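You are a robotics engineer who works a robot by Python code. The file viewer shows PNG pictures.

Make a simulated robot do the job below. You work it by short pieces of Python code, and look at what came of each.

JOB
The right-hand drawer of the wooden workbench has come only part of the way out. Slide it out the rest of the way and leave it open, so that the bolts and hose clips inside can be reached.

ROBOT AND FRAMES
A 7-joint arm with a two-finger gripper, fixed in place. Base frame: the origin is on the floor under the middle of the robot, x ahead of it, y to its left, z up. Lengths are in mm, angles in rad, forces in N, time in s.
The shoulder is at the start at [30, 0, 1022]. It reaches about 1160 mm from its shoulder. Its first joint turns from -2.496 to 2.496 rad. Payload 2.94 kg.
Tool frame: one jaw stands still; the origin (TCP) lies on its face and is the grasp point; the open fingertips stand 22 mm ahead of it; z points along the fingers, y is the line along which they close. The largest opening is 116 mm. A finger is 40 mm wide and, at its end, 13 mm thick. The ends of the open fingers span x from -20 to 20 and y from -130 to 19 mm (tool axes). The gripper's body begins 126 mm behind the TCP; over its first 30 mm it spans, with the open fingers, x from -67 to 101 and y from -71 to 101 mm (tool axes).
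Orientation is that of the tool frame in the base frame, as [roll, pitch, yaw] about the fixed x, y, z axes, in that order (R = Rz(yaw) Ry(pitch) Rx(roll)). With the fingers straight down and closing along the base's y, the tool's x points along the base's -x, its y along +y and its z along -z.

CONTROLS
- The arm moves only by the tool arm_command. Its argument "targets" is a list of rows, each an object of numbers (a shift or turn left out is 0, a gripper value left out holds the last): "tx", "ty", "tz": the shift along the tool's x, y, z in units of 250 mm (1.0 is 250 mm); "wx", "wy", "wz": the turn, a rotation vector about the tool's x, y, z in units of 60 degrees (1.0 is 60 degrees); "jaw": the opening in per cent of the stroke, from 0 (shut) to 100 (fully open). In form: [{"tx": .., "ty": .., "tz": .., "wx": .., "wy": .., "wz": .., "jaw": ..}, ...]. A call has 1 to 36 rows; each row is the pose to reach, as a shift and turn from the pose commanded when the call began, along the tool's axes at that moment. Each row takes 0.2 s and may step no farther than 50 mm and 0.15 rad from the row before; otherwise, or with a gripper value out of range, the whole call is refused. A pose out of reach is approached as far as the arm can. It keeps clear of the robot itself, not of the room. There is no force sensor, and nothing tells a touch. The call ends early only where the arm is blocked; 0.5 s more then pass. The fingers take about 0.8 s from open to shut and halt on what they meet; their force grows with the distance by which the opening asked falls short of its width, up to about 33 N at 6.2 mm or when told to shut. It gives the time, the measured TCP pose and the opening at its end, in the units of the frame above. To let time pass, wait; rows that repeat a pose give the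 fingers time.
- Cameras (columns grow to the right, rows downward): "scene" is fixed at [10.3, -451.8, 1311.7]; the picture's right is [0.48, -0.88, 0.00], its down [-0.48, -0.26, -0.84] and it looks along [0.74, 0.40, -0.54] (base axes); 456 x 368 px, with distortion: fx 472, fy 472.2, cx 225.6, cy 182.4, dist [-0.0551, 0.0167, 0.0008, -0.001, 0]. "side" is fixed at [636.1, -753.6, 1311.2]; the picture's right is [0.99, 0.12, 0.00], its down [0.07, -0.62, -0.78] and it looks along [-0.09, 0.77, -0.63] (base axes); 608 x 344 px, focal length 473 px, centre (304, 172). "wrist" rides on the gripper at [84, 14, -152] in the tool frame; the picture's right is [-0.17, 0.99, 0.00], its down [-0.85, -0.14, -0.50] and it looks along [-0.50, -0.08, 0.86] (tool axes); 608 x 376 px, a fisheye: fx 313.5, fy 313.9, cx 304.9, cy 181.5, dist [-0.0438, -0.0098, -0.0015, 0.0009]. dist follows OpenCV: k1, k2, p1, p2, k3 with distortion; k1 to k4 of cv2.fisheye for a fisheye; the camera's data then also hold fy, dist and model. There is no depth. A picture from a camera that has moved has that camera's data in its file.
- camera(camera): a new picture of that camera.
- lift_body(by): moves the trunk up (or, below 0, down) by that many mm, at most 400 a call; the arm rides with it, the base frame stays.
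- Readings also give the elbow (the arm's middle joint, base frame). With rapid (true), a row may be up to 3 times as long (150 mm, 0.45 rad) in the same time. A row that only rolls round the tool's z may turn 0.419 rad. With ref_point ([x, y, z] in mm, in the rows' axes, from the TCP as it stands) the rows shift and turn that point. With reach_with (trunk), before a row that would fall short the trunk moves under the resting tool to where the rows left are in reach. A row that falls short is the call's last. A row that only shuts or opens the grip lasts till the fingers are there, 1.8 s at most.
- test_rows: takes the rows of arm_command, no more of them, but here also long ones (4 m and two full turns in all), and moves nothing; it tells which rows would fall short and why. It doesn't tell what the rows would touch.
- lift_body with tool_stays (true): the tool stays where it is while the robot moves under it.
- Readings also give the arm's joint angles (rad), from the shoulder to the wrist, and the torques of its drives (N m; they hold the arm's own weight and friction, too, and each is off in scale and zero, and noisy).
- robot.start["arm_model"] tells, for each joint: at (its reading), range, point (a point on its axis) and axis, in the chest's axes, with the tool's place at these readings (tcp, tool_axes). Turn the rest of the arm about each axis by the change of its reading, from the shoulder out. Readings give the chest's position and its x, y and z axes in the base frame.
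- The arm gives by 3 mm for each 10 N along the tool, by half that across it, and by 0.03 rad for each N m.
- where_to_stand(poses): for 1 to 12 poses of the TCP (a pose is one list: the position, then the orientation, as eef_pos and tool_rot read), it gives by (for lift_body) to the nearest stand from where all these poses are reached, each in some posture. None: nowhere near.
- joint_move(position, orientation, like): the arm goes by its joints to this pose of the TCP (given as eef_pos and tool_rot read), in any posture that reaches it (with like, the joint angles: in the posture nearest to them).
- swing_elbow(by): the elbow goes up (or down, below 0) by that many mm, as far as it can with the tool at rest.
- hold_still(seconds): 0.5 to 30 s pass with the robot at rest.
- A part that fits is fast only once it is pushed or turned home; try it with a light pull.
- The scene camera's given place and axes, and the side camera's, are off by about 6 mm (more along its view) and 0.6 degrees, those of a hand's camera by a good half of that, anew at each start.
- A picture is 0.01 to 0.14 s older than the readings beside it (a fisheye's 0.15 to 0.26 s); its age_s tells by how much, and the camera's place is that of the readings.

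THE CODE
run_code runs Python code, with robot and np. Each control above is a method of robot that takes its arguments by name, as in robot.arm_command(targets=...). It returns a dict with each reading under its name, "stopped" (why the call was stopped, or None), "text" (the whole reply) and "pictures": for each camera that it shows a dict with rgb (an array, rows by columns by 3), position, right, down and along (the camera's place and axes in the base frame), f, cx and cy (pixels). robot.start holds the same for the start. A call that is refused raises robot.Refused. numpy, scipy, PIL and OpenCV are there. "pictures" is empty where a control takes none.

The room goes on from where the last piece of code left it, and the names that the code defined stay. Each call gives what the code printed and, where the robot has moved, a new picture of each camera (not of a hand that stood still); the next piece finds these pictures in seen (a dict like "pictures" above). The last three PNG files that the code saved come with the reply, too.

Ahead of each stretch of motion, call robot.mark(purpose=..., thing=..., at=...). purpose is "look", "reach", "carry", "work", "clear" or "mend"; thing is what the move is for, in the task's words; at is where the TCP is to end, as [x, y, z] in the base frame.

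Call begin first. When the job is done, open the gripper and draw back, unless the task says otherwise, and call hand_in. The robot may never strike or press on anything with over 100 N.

Request:
begin()

```text
The code runs in /workdir/runs/start0.
time: 0.0
eef_pos: [466.1, 49.5, 925.0]
tool_rot: [-3.141, -0.001, -3.141]
opening: 116.0
joint angles: [-0.141, 0.171, 0.054, 0.506, -0.166, 0.202, 0.223]
joint torques: [1.54, -13.73, -1.32, -1.99, -0.23, 0.27, -0.01]
elbow: [349.3, 24.5, 1424.0]
trunk travel left (down, up): [-200.0, 290.0]
chest position: [1.3, 1.2, 1104.4]
chest axes: [[1.0, 0.0004, -0.0016], [-0.0004, 1.0, -0.0002], [0.0016, 0.0002, 1.0]]
at 0 s; pictures: scene, wrist, side
```

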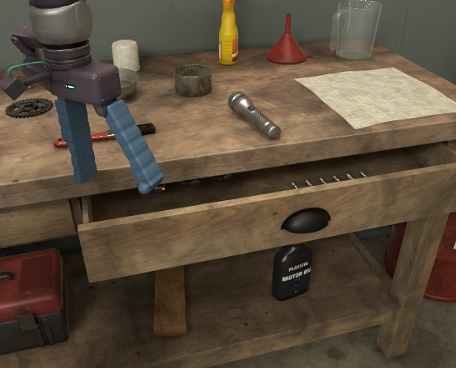

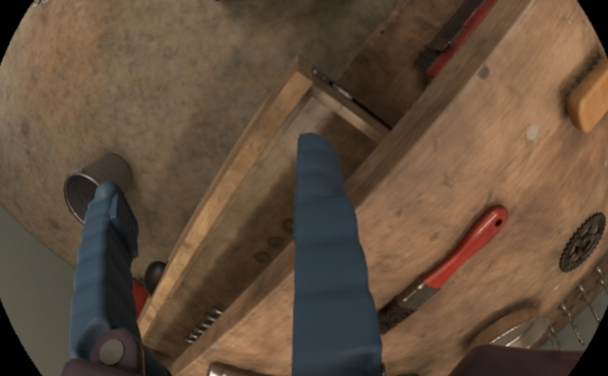

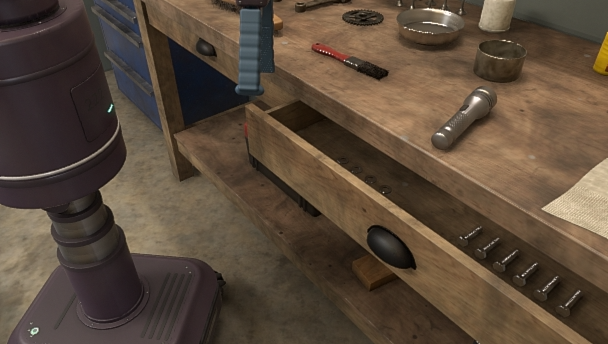

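```python
import numpy as np, cv2
from PIL import Image
print(robot.start.keys())
print(robot.start['arm_model'])
P=robot.start['pictures']
for k,v in P.items():
    print(k,{a:b for a,b in v.items() if a!='rgb'})
    im=Image.fromarray(v['rgb']); im=im.resize((im.width*3,im.height*3),Image.LANCZOS); im.save(f'{k}_0.png')
```

```text
dict_keys(['stopped', 'text', 'time', 'eef_pos', 'tool_rot', 'opening', 'joint angles', 'joint torques', 'elbow', 'trunk travel left (down, up)', 'chest position', 'chest axes', 'pictures', 'arm_model'])
{'at': [-0.14172, 0.17087, 0.05428, 0.50562, -0.16528, 0.20333, 0.22358], 'range': [[-2.46091, 2.46091], [-0.41888, 0.64577], [-0.62832, 0.62832], [-0.29671, 0.64577], [-2.86234, 2.86234], [-0.68068, 0.68068], [-3.00197, 3.00197]], 'point': [[28.4, -0.2, -84.0], [62.1, 4.7, 132.5], [128.6, 10.4, 251.3], [349.1, 23.5, 319.0], [387.3, 32.2, 263.2], [461.4, 49.1, 84.1], [461.6, 49.2, 24.1]], 'axis': [[0.0016, 0.0002, -1.0], [-0.424, 2.9699, -0.0002], [1.7268, 0.2464, -0.9785], [-0.3518, 3.9665, 0.3782], [0.5602, 0.1277, -0.8185], [-0.667, 2.9249, -0.0001], [0.0023, 0.0005, -1.0]], 'slides': [False, False, False, False, False, False, False], 'tcp': [462.0, 49.3, -178.9], 'tool_axes': [[-1.0, -0.0006, -0.0023], [-0.0006, 1.0, 0.0005], [0.0023, 0.0005, -1.0]]}
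scene {'position': array([  10.3, -451.8, 1311.7]), 'right': array([ 0.4814, -0.8765,  0.    ]), 'down': array([-0.4774, -0.2622, -0.8386]), 'along': array([ 0.7351,  0.4037, -0.5447]), 'f': 472.0, 'cx': 225.6, 'cy': 182.4, 'fy': 472.2, 'dist': array([-0.0551,  0.0167,  0.0008, -0.001 ,  0.    ]), 'model': 'radial', 'age_s': 0.061}
wrist {'position': array([ 382.2,   64.4, 1074.8]), 'right': array([1.652e-01, 9.862e-01, 1.000e-04]), 'down': array([ 0.853 , -0.1428,  0.5021]), 'along': array([ 0.4952, -0.0829, -0.8648]), 'f': 313.5, 'cx': 304.9, 'cy': 181.5, 'fy': 313.9, 'dist': array([-0.0438, -0.0098, -0.0015,  0.0009]), 'model': 'fisheye', 'age_s': 0.179}
side {'position': array([ 636.1, -753.6, 1311.2]), 'right': array([0.9932, 0.1165, 0.    ]), 'down': array([ 0.0731, -0.623 , -0.7788]), 'along': array([-0.0908,  0.7735, -0.6272]), 'f': 472.6, 'cx': 304.0, 'cy': 172.0, 'age_s': 0.083}
at 0 s; pictures: scene_0.png, wrist_0.png, side_0.png
```

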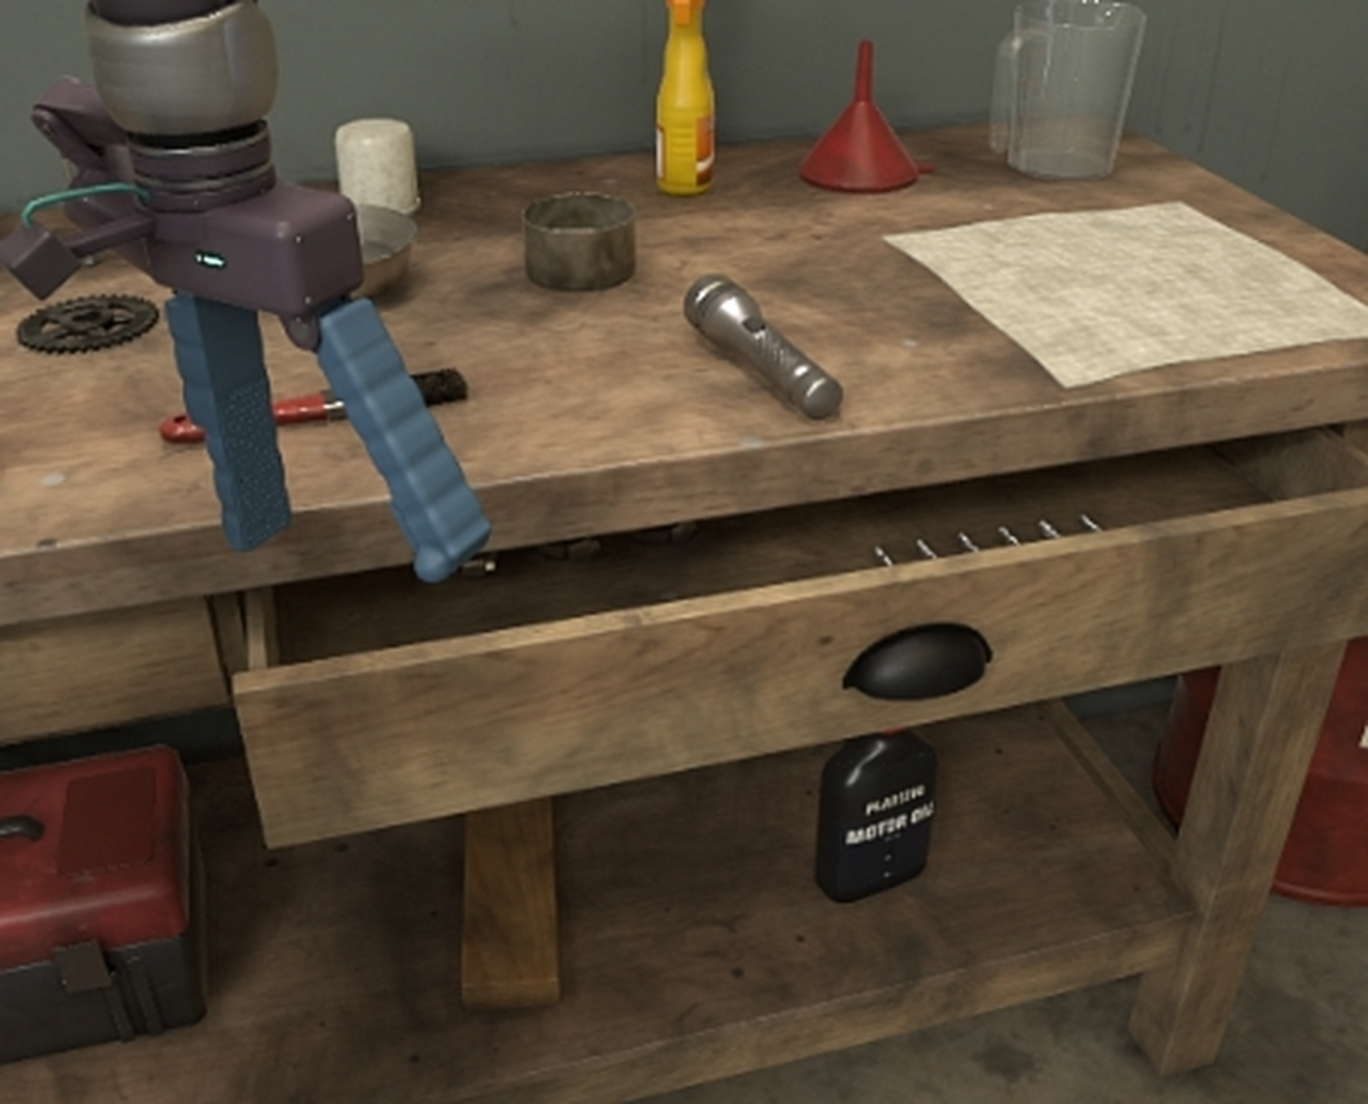

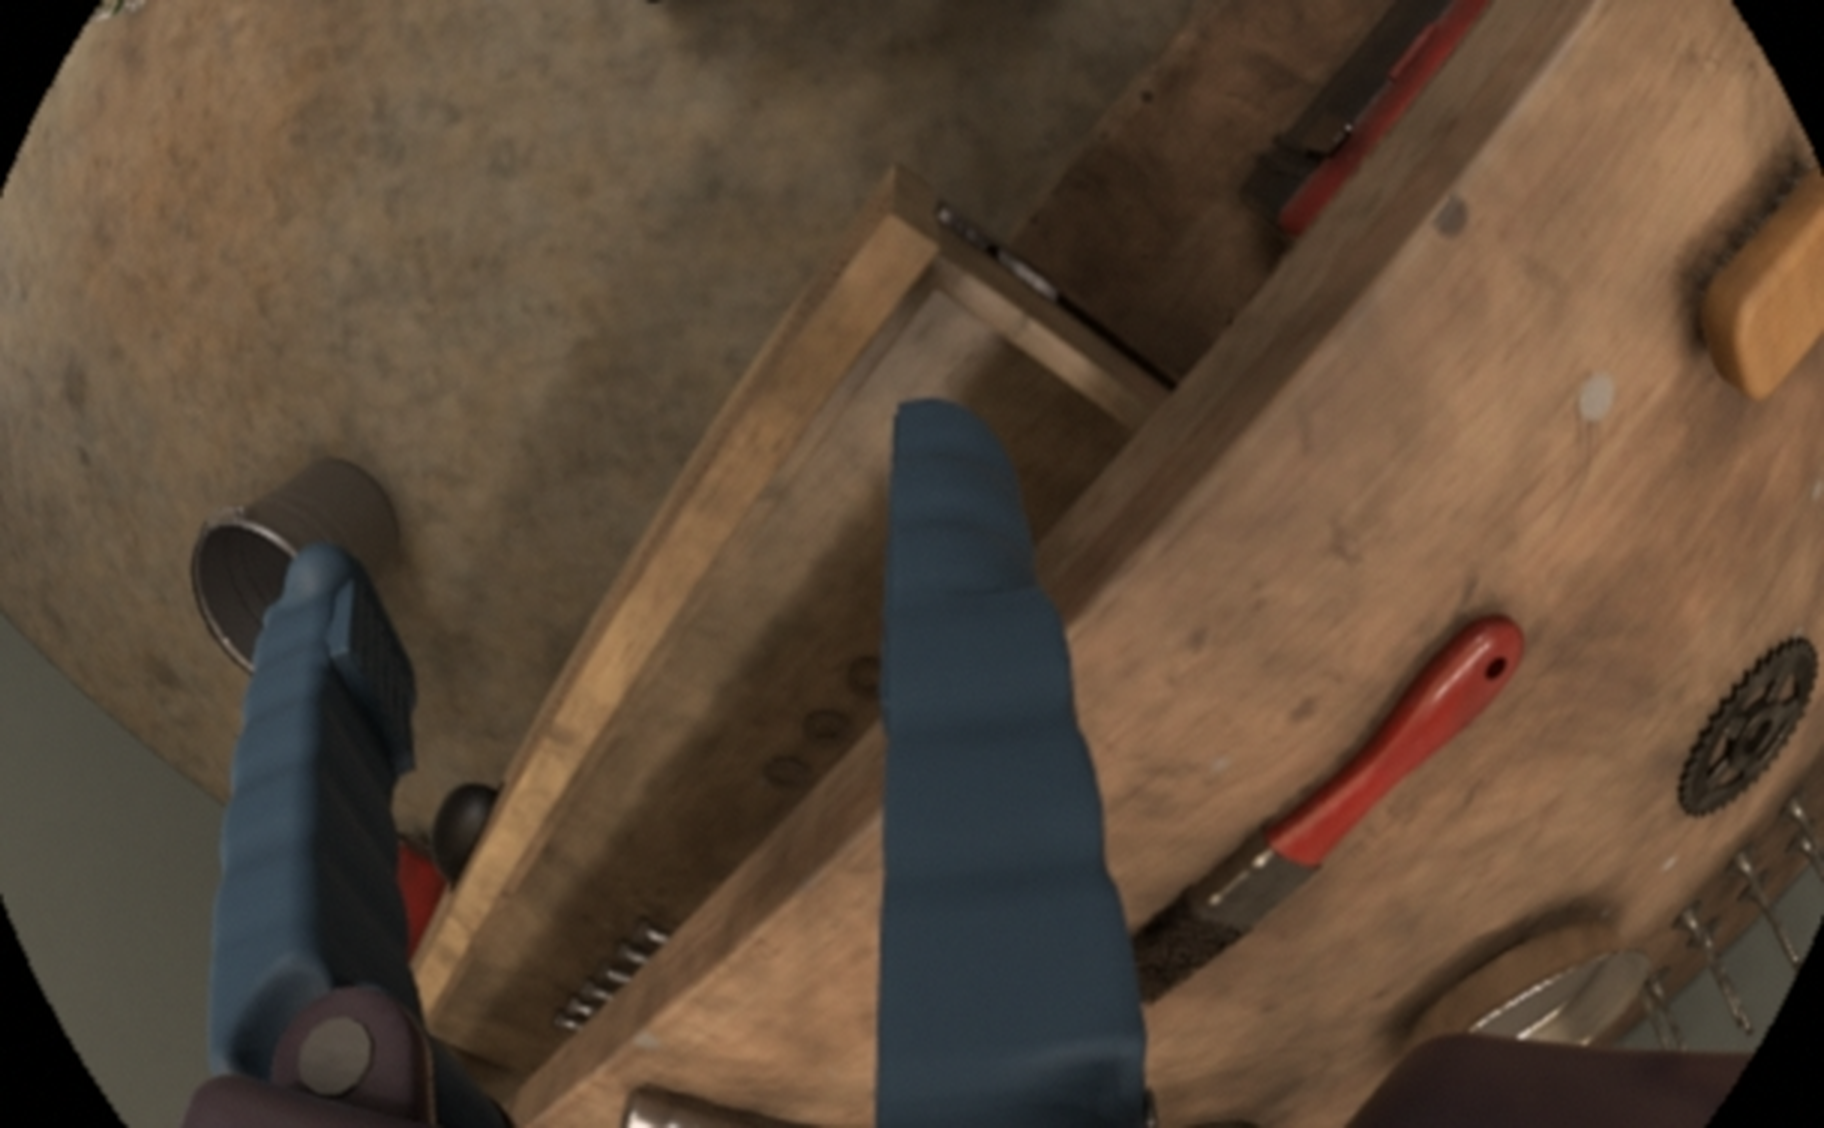

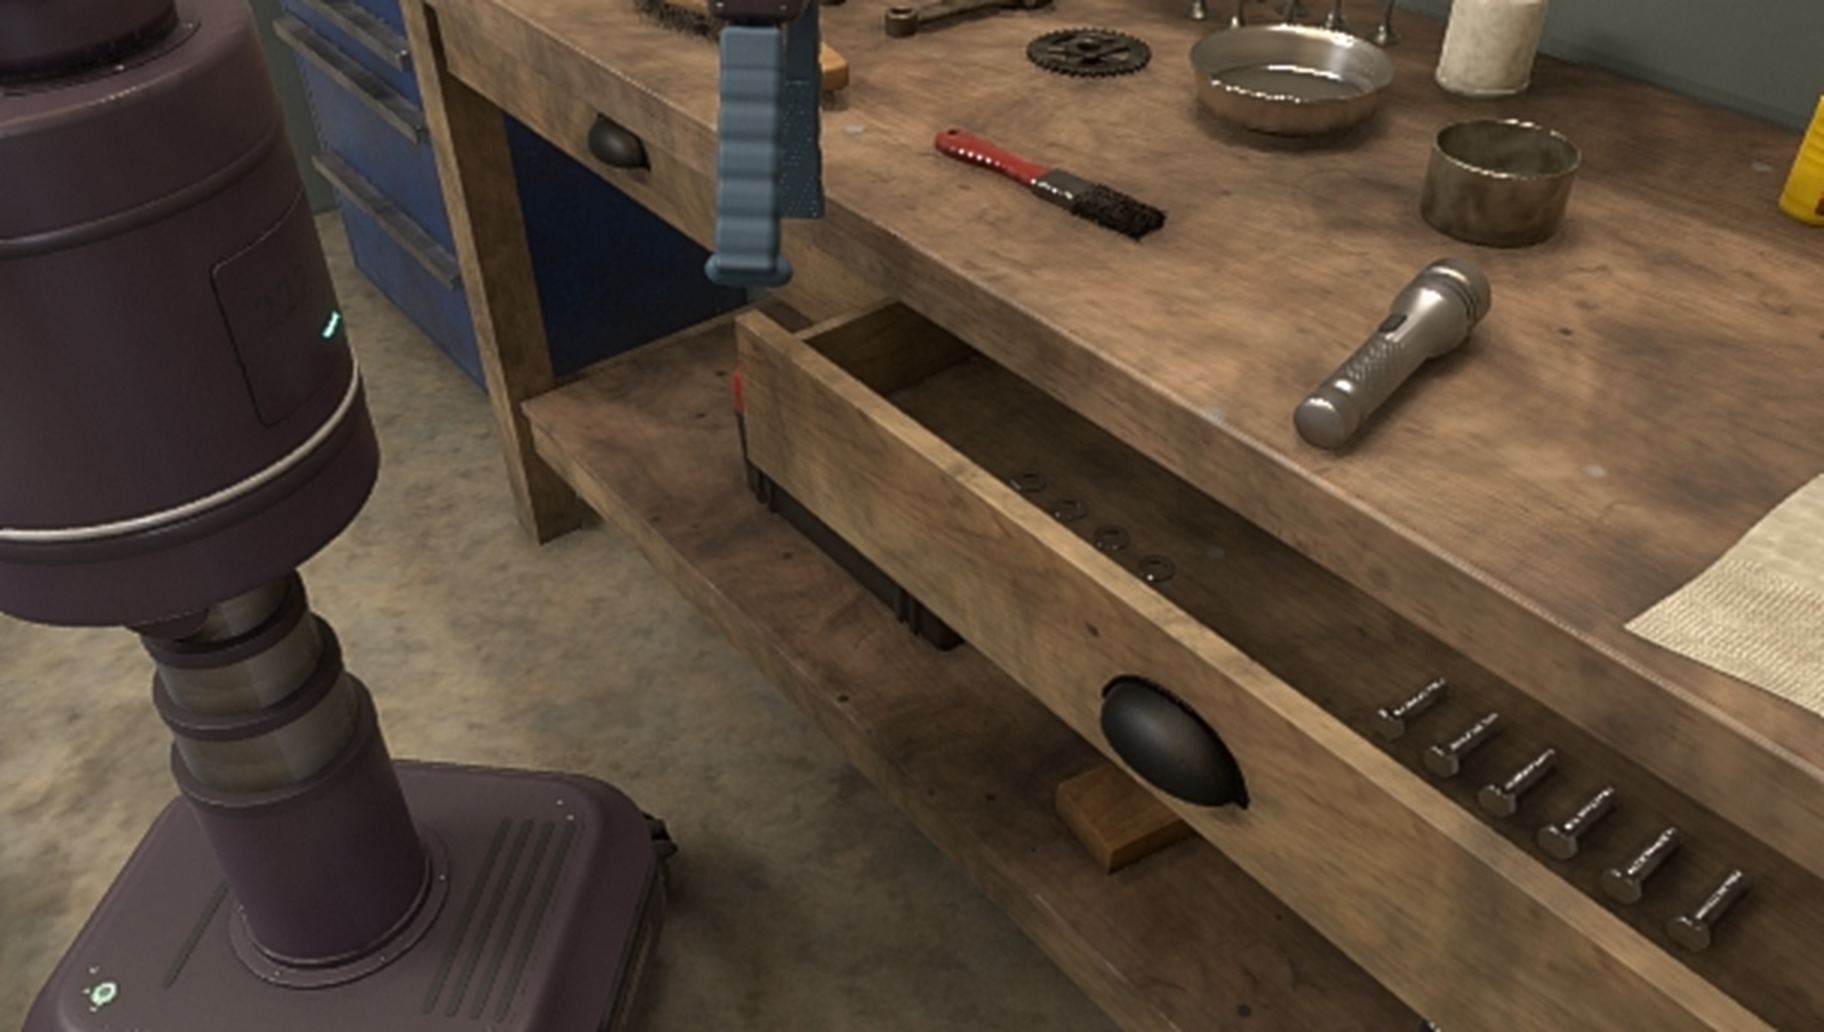

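```python
from scipy.spatial.transform import Rotation as Rot
np.set_printoptions(precision=2,suppress=True)
def K(c): return np.array([[c['f'],0,c['cx']],[0,c.get('fy',c['f']),c['cy']],[0,0,1.]])
def RC(c): return np.array([c['right'],c['down'],c['along']]).T
def ray(c,uv):
    uv=np.array(uv,float).reshape(1,1,2)
    m=c.get('model')
    if m=='fisheye': n=cv2.fisheye.undistortPoints(uv,K(c),np.array(c['dist']))
    elif m: n=cv2.undistortPoints(uv,K(c),np.array(c['dist']))
    else: n=cv2.undistortPoints(uv,K(c),None)
    d=RC(c)@np.array([*n.ravel(),1]); return np.array(c['position']),d/np.linalg.norm(d)
def proj(c,p):
    q=(np.atleast_2d(p)-c['position'])@RC(c); m=c.get('model')
    if m=='fisheye': uv,_=cv2.fisheye.projectPoints(q.reshape(-1,1,3),np.zeros(3),np.zeros(3),K(c),np.array(c['dist']))
    else: uv,_=cv2.projectPoints(q.reshape(-1,1,3),np.zeros(3),np.zeros(3),K(c),np.array(c['dist']) if m else None)
    return uv.reshape(-1,2)
def tri(obs):
    A=np.zeros((3,3));b=np.zeros(3);rs=[ray(c,uv) for c,uv in obs]
    for o,d in rs:
        M=np.eye(3)-np.outer(d,d);A+=M;b+=M@o
    p=np.linalg.solve(A,b)
    return p,np.array([np.linalg.norm(np.cross(p-o,d)) for o,d in rs])
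def s3(u,v,s=3): return ((u+.5)/s-.5,(v+.5)/s-.5)
def onz(c,uv,z):
    o,d=ray(c,uv);return o+d*(z-o[2])/d[2]
S,W,D=P['scene'],P['wrist'],P['side']
pts={'TLf':[(S,s3(234,678)),(D,s3(738,318)),(W,s3(893,212))],
'BLf':[(S,s3(268,848)),(D,s3(749,460)),(W,s3(895,165))],
'cupL':[(S,s3(845,686)),(D,s3(1103,692))],
'cupR':[(S,s3(991,657)),(D,s3(1246,806))],
'knot':[(S,s3(826,640)),(D,s3(1093,629))],
'spot':[(S,s3(53,480)),(D,s3(853,129)),(W,s3(1596,397))],
'spot2':[(S,s3(752,442)),(D,s3(1213,414)),(W,s3(646,1042))],
'cloth':[(S,s3(1067,387)),(D,s3(1626,627))],
'bolt1tip':[(S,s3(878,549)),(D,s3(1442,683))],
'bolt6tip':[(S,s3(1085,517)),(D,s3(1740,874))],
'brush':[(S,s3(177,424)),(D,s3(953,134)),(W,s3(1496,666))],
}
for k,o in pts.items(): print(k,*tri(o))
def crop(c,box,s,name,g=1.0):
    im=Image.fromarray((255*(c['rgb']/255.)**g).astype(np.uint8)).crop(box); im=im.resize((im.width*s,im.height*s),Image.BICUBIC); im.save(name)
crop(S,(250,160,370,260),10,'a.png',0.6); crop(D,(340,190,460,290),10,'b.png',0.6)
```

```text
TLf [424.94  51.39 825.89] [6.69 6.13 1.63]
BLf [423.53  50.09 704.62] [3.33 2.8  1.29]
cupL [ 675.24 -206.4   754.04] [1.05 1.05]
cupR [ 746.91 -278.3   755.28] [1.08 1.08]
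knot [ 667.08 -195.05  790.45] [0.2 0.2]
spot [476.72 238.99 877.72] [2.23 4.28 2.39]
spot2 [ 723.38 -113.21  878.7 ] [1.3  0.97 0.69]
cloth [ 892.74 -268.19  883.79] [1.21 1.21]
bolt1tip [ 868.98 -152.52  729.61] [0.92 0.92]
bolt6tip [ 989.56 -277.01  732.76] [3.6 3.6]
brush [553.25 207.85 890.15] [1.62 2.91 2.69]
at 0 s; pictures: a.png, b.png
```

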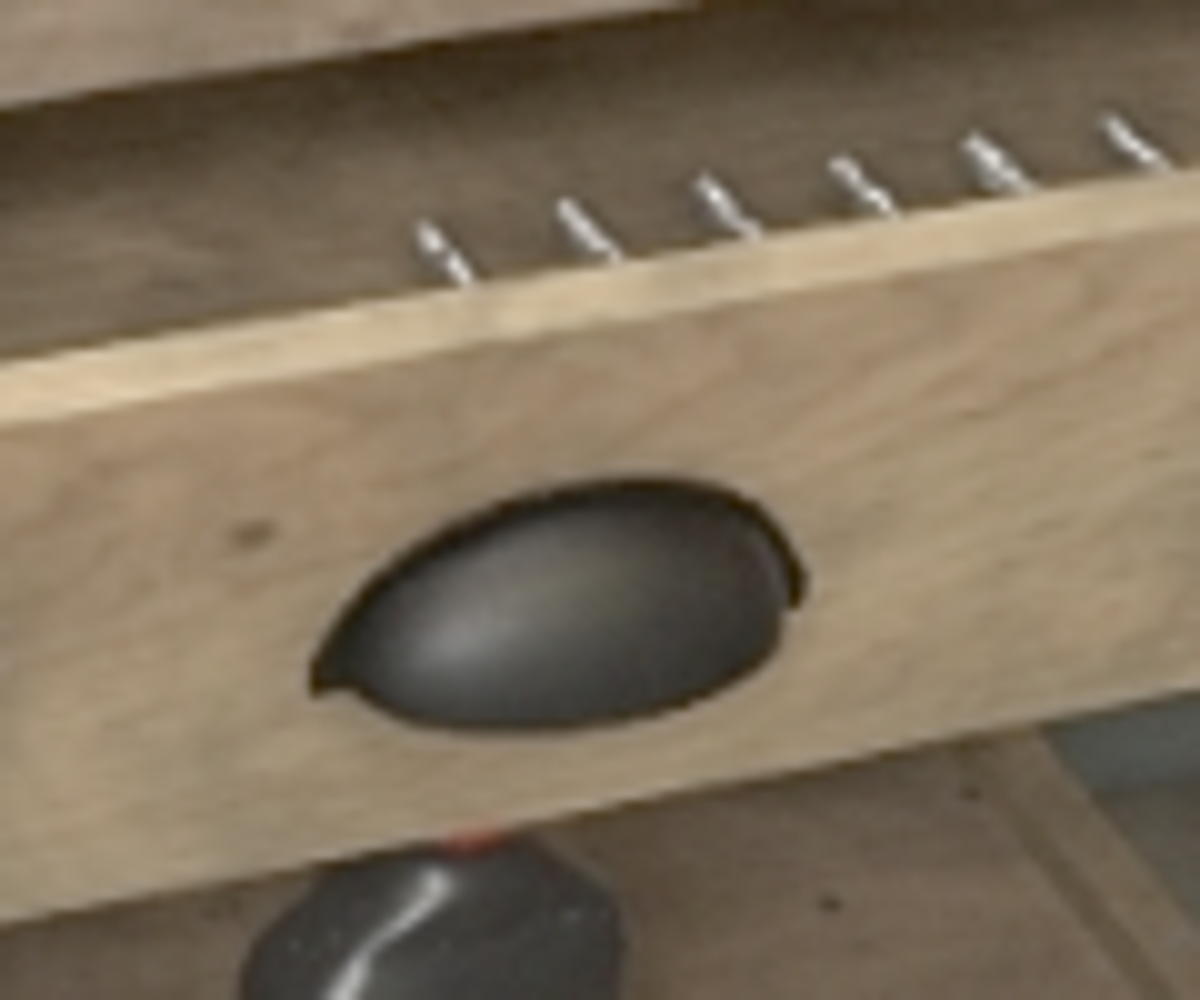

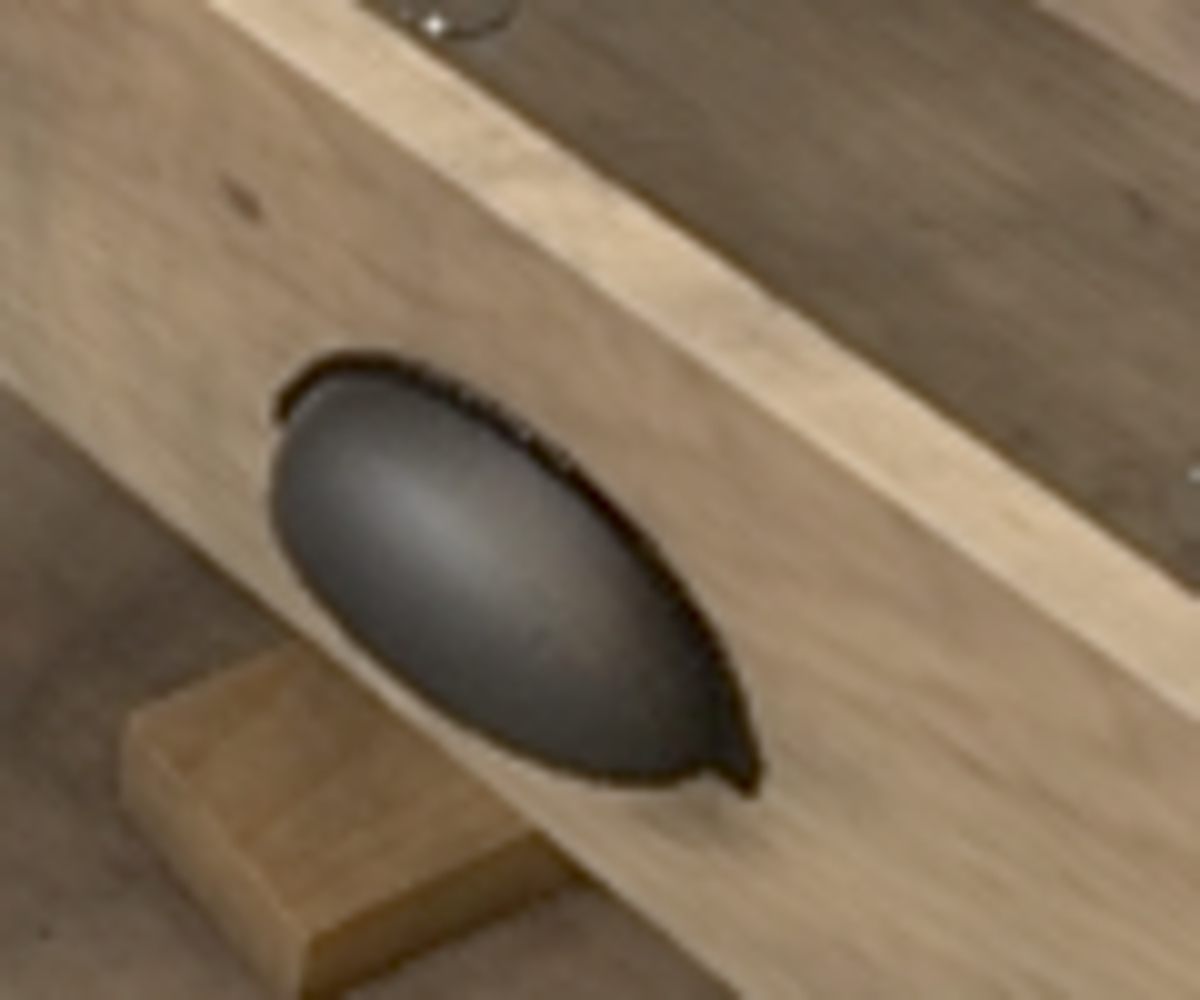

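```python
def line_on(c,uvs,z):
    p=np.array([onz(c,s3(*uv),z) for uv in uvs]); return p
for nm,c,uvs,z in [('front top outer S',S,[(234,690),(700,612),(1360,503)],826),('front top inner S',S,[(236,674),(700,596),(1360,490)],826),
   ('front top outer D',D,[(738,318),(1230,678),(1700,1022)],826),('front top inner D',D,[(757,309),(1250,660),(1750,1022)],826),
   ('front top outer W',W,[(893,212),(700,460),(420,985)],826),('front top inner W',W,[(940,246),(745,500),(432,1025)],826),
   ('bench edge S',S,[(0,558),(700,457),(1360,365)],880),('bench edge D',D,[(830,205),(1300,470),(1820,775)],880),('bench edge W',W,[(1600,10),(1070,635),(530,1120)],880),
   ('bench back S',S,[(430,172),(1130,133)],880),('bench back D',D,[(1550,55),(1790,130)],880),('bench right S',S,[(1130,133),(1365,272)],880)]:
    p=line_on(c,uvs,z); d=p[-1]-p[0]
    t=np.array([.7,-.714,0]); n=np.array([-.714,-.7,0])
    print(nm,'ang',round(np.degrees(np.arctan2(d[1],d[0])),2),'t',p@t,'n',p@n)
def top(c,z,x0=0,x1=1500,y0=-800,y1=700,r=1.5):
    xs=np.arange(x0,x1,r);ys=np.arange(y1,y0,-r);X,Y=np.meshgrid(xs,ys)
    p=np.stack([X.ravel(),Y.ravel(),np.full(X.size,z)],1).astype(float)
    uv=proj(c,p).astype(np.float32); q=(p-c['position'])@RC(c); uv[(q[:,2]<0.45*np.linalg.norm(q,axis=1))]=-9
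    return cv2.remap(c['rgb'],uv[:,0].reshape(X.shape),uv[:,1].reshape(X.shape),cv2.INTER_LINEAR)
Image.fromarray(np.hstack([top(S,880),top(D,880)])).save('top.png')
print('flashlight tail',tri([(S,s3(821,397)),(D,s3(1322,420))]))
# robot body silhouette
for uv in [(380,460),(350,340),(300,180)]:
    o,d=ray(D,s3(*uv)); k=-(o[:2]@d[:2])/(d[:2]@d[:2]); p=o+k*d; print('body',p,np.linalg.norm(p[:2]))
```

```text
front top outer S ang -45.42 t [259.04 525.59 988.24] n [-339.5  -341.17 -341.33]
front top inner S ang -45.41 t [260.37 530.24 999.64] n [-353.84 -356.94 -355.92]
front top outer D ang -44.51 t [270.37 696.77 930.01] n [-332.24 -340.11 -344.37]
front top inner D ang -44.64 t [268.28 694.36 941.59] n [-348.47 -356.92 -359.33]
front top outer W ang -44.9 t [259.56 352.31 745.28] n [-338.22 -333.93 -343.91]
front top inner W ang -44.65 t [259.85 355.79 794.99] n [-353.88 -352.08 -362.45]
bench edge S ang -45.14 t [ 141.21  550.53 1041.6 ] n [-423.98 -427.47 -430.69]
bench edge D ang -43.37 t [263.61 649.77 908.18] n [-413.66 -432.27 -438.42]
bench edge W ang -45.81 t [ 87.58 311.11 743.62] n [-431.77 -432.27 -428.99]
bench back S ang -50.52 t [ 459.38 1177.13] n [-1030.52  -968.27]
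bench back D ang -43.11 t [403.13 595.81] n [-1031.69 -1039.97]
bench right S ang -137.64 t [1177.13 1163.01] n [-968.27 -579.01]
flashlight tail (array([ 774.26, -137.99,  895.37]), array([0.04, 0.04]))
body [122.7   75.94 656.26] 144.29492754250262
body [125.89  77.3  764.19] 147.72410448707979
body [123.9   76.46 890.  ] 145.59173060271414
at 0 s; pictures: top.png
```

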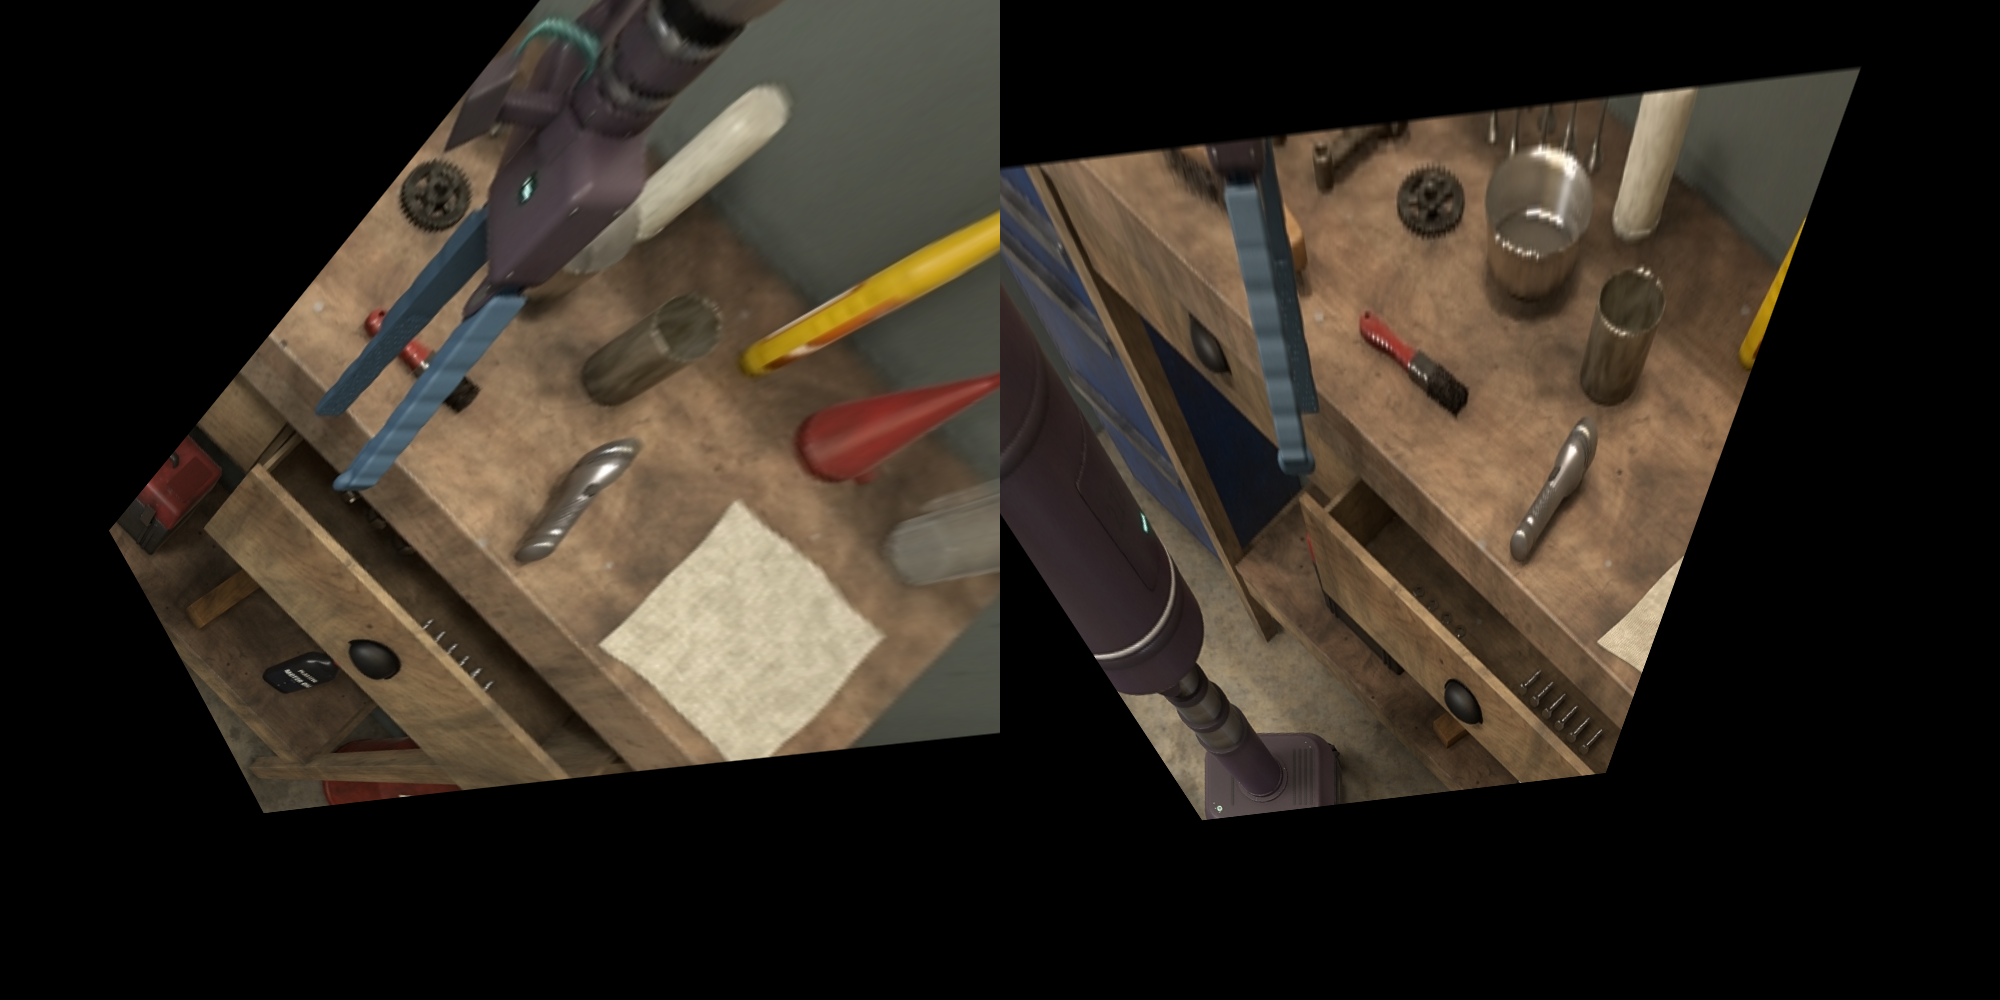

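```python
a=np.radians(-45.1); T=np.array([np.cos(a),np.sin(a),0]); N=np.array([np.sin(a),-np.cos(a),0]); Z=np.array([0,0,1.])
print(T,N)
def onn(c,uv,n):
    o,d=ray(c,uv);p=o+d*(n-o@N)/(d@N);return np.array([p@T,p@N,p[2]])
for k,o in pts.items():
    p,_=tri(o); print(k,np.array([p@T,p@N,p[2]]))
nf=tri(pts['knot'])[0]@N
print('cup top',onn(S,(250+60,160+47.5),nf),onn(D,(340+54,190+43),nf))
print('front top edge',onn(S,s3(830,594),nf),onn(S,(250+60,160+32.5),nf),onn(D,(340+60,190+29),nf))
def tn(t,n,z): return t*T+n*N+z*Z
Rg=np.array([-T,-N,-Z]).T; print(np.linalg.det(Rg)); eg=Rot.from_matrix(Rg).as_euler('xyz'); print(eg)
cmd_p=np.array(robot.start['eef_pos'],float); cmd_R=Rot.from_euler('xyz',robot.start['tool_rot']).as_matrix()
def rows_for(poses):
    out=[]
    for p,R,j in poses:
        d=cmd_R.T@(p-cmd_p)/250; w=Rot.from_matrix(cmd_R.T@R).as_rotvec()/(np.pi/3)
        r=dict(tx=d[0],ty=d[1],tz=d[2],wx=w[0],wy=w[1],wz=w[2]); r={k:float(v) for k,v in r.items()}
        if j is not None: r['jaw']=float(j)
        out.append(r)
    return out
print(robot.test_rows(targets=rows_for([(tn(590,-365,880),Rg,50),(tn(590,-365,808),Rg,50),(tn(590,-200,808),Rg,0),(tn(590,-50,808),Rg,0),(tn(590,80,808),Rg,0),(tn(590,60,930),Rg,50)]))['text'])
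```

```text
[ 0.71 -0.71  0.  ] [-0.71 -0.71  0.  ]
TLf [ 263.55 -337.27  825.89]
BLf [ 263.48 -335.36  704.62]
cupL [ 622.83 -332.61  754.04]
cupR [ 724.35 -332.63  755.28]
knot [ 609.04 -334.84  790.45]
spot [ 167.21 -506.38  877.72]
spot2 [ 590.81 -432.49  878.7 ]
cloth [ 820.13 -443.06  883.79]
bolt1tip [ 721.43 -507.88  729.61]
bolt6tip [ 894.72 -505.41  732.76]
brush [ 243.3  -538.61  890.15]
cup top [ 679.88 -334.84  788.38] [ 674.48 -334.84  790.09]
front top edge [ 609.61 -334.84  824.57] [ 676.15 -334.84  823.27] [ 680.8  -334.84  824.59]
1.0
[3.14 0.   2.35]
every row is in reach
at 0 s; pictures: scene, wrist, side
```

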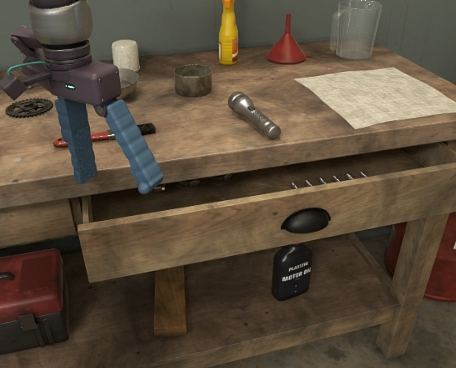

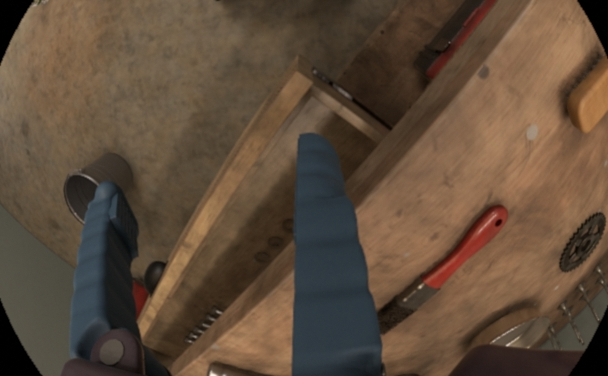

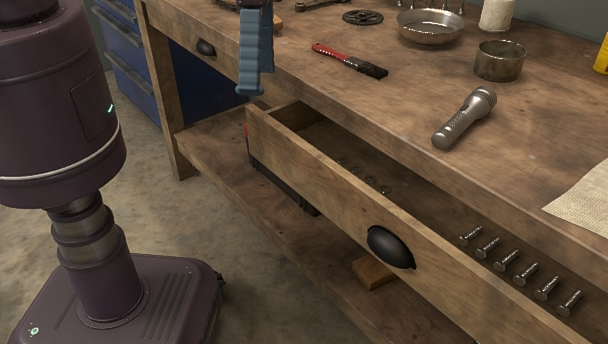

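```python
log=[]
def run(poses):
    global cmd_p,cmd_R
    r=robot.arm_command(targets=rows_for(poses))
    cmd_p,cmd_R=poses[-1][0].copy(),poses[-1][1].copy()
    log.append(r); p=np.array(r['eef_pos'])
    e=p-cmd_p; Rm=Rot.from_euler('xyz',r['tool_rot']).as_matrix(); w=Rot.from_matrix(Rm@cmd_R.T).as_rotvec()
    print('t',r['time'],'stopped',r['stopped'],'tnz',np.array([p@T,p@N,p[2]]),'err',np.array([e@T,e@N,e[2]]),'rot mrad',1000*np.array([w@T,w@N,w[2]]),'open',r['opening'],'tq',r['joint torques'])
    return r
def ease(n): 
    s=np.arange(1,n+1)/n; return 0.5-0.5*np.cos(np.pi*s)
p0,R0=cmd_p.copy(),cmd_R.copy(); p1=tn(590,-362,875); w=Rot.from_matrix(R0.T@Rg).as_rotvec()
poses=[]
for s in ease(11):
    p=p0+(p1-p0)*s; p[2]=p0[2]+(p1[2]-p0[2])*s**3
    poses.append((p,R0@Rot.from_rotvec(w*s).as_matrix(),100-55*s))
robot.mark(purpose='reach',thing='right-hand drawer of the workbench',at=[float(x) for x in p1])
r=run(poses); print(r['text'])
```

```text
t 3.8 stopped None tnz [ 585.99 -360.37  876.6 ] err [-4.01  1.63  1.6 ] rot mrad [2.59 1.   3.55] open 51.5 tq [1.67, -20.16, -2.51, -3.52, -0.19, 0.21, 0.08]
time: 3.8
eef_pos: [668.9, -160.7, 876.6]
tool_rot: [3.139, 0.001, 2.358]
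opening: 51.5
joint angles: [0.082, 0.387, 0.124, 0.195, -0.105, 0.396, 0.513]
joint torques: [1.67, -20.16, -2.51, -3.52, -0.19, 0.21, 0.08]
elbow: [475.4, -106.0, 1300.9]
joints allow a turn about the tool's z of: [2.618, -3.491]
trunk travel left (down, up): [-200.0, 290.0]
chest position: [3.0, -1.3, 1106.3]
chest axes: [[1.0, 0.0, -0.0023], [0.0, 1.0, 0.0006], [0.0023, -0.0006, 1.0]]
at 4 s; pictures: scene, wrist, side
```

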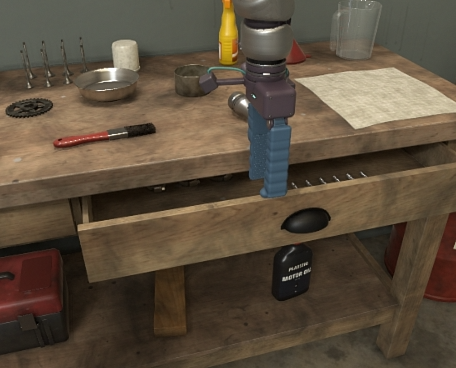

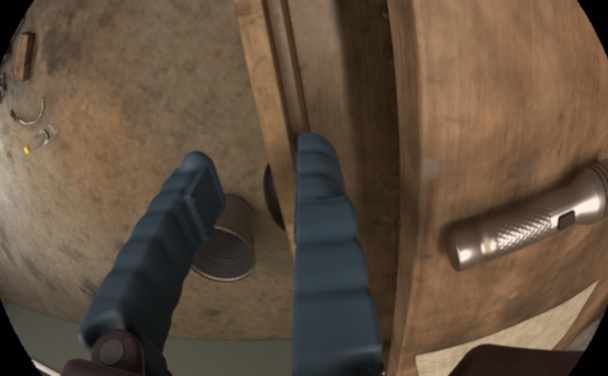

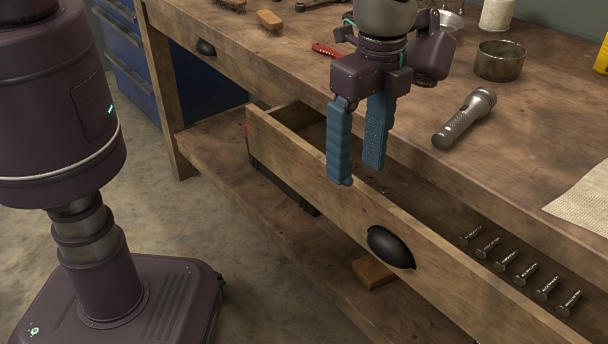

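```python
P1=dict(seen); W1,S1,D1=P1['wrist'],P1['scene'],P1['side']
print({a:b for a,b in W1.items() if a!='rgb'})
crop(W1,(200,0,440,240),5,'a.png',0.7); crop(D1,(300,0,520,220),5,'b.png',0.7); crop(S1,(170,20,350,240),5,'c.png',0.7)
```

```text
{'position': array([ 619.3,  -90.5, 1027.3]), 'right': array([0.81, 0.58, 0.  ]), 'down': array([ 0.5, -0.7,  0.5]), 'along': array([ 0.29, -0.41, -0.86]), 'f': 313.5, 'cx': 304.9, 'cy': 181.5, 'fy': 313.9, 'dist': array([-0.04, -0.01, -0.  ,  0.  ]), 'model': 'fisheye', 'age_s': 0.21}
at 4 s; pictures: a.png, b.png, c.png
```

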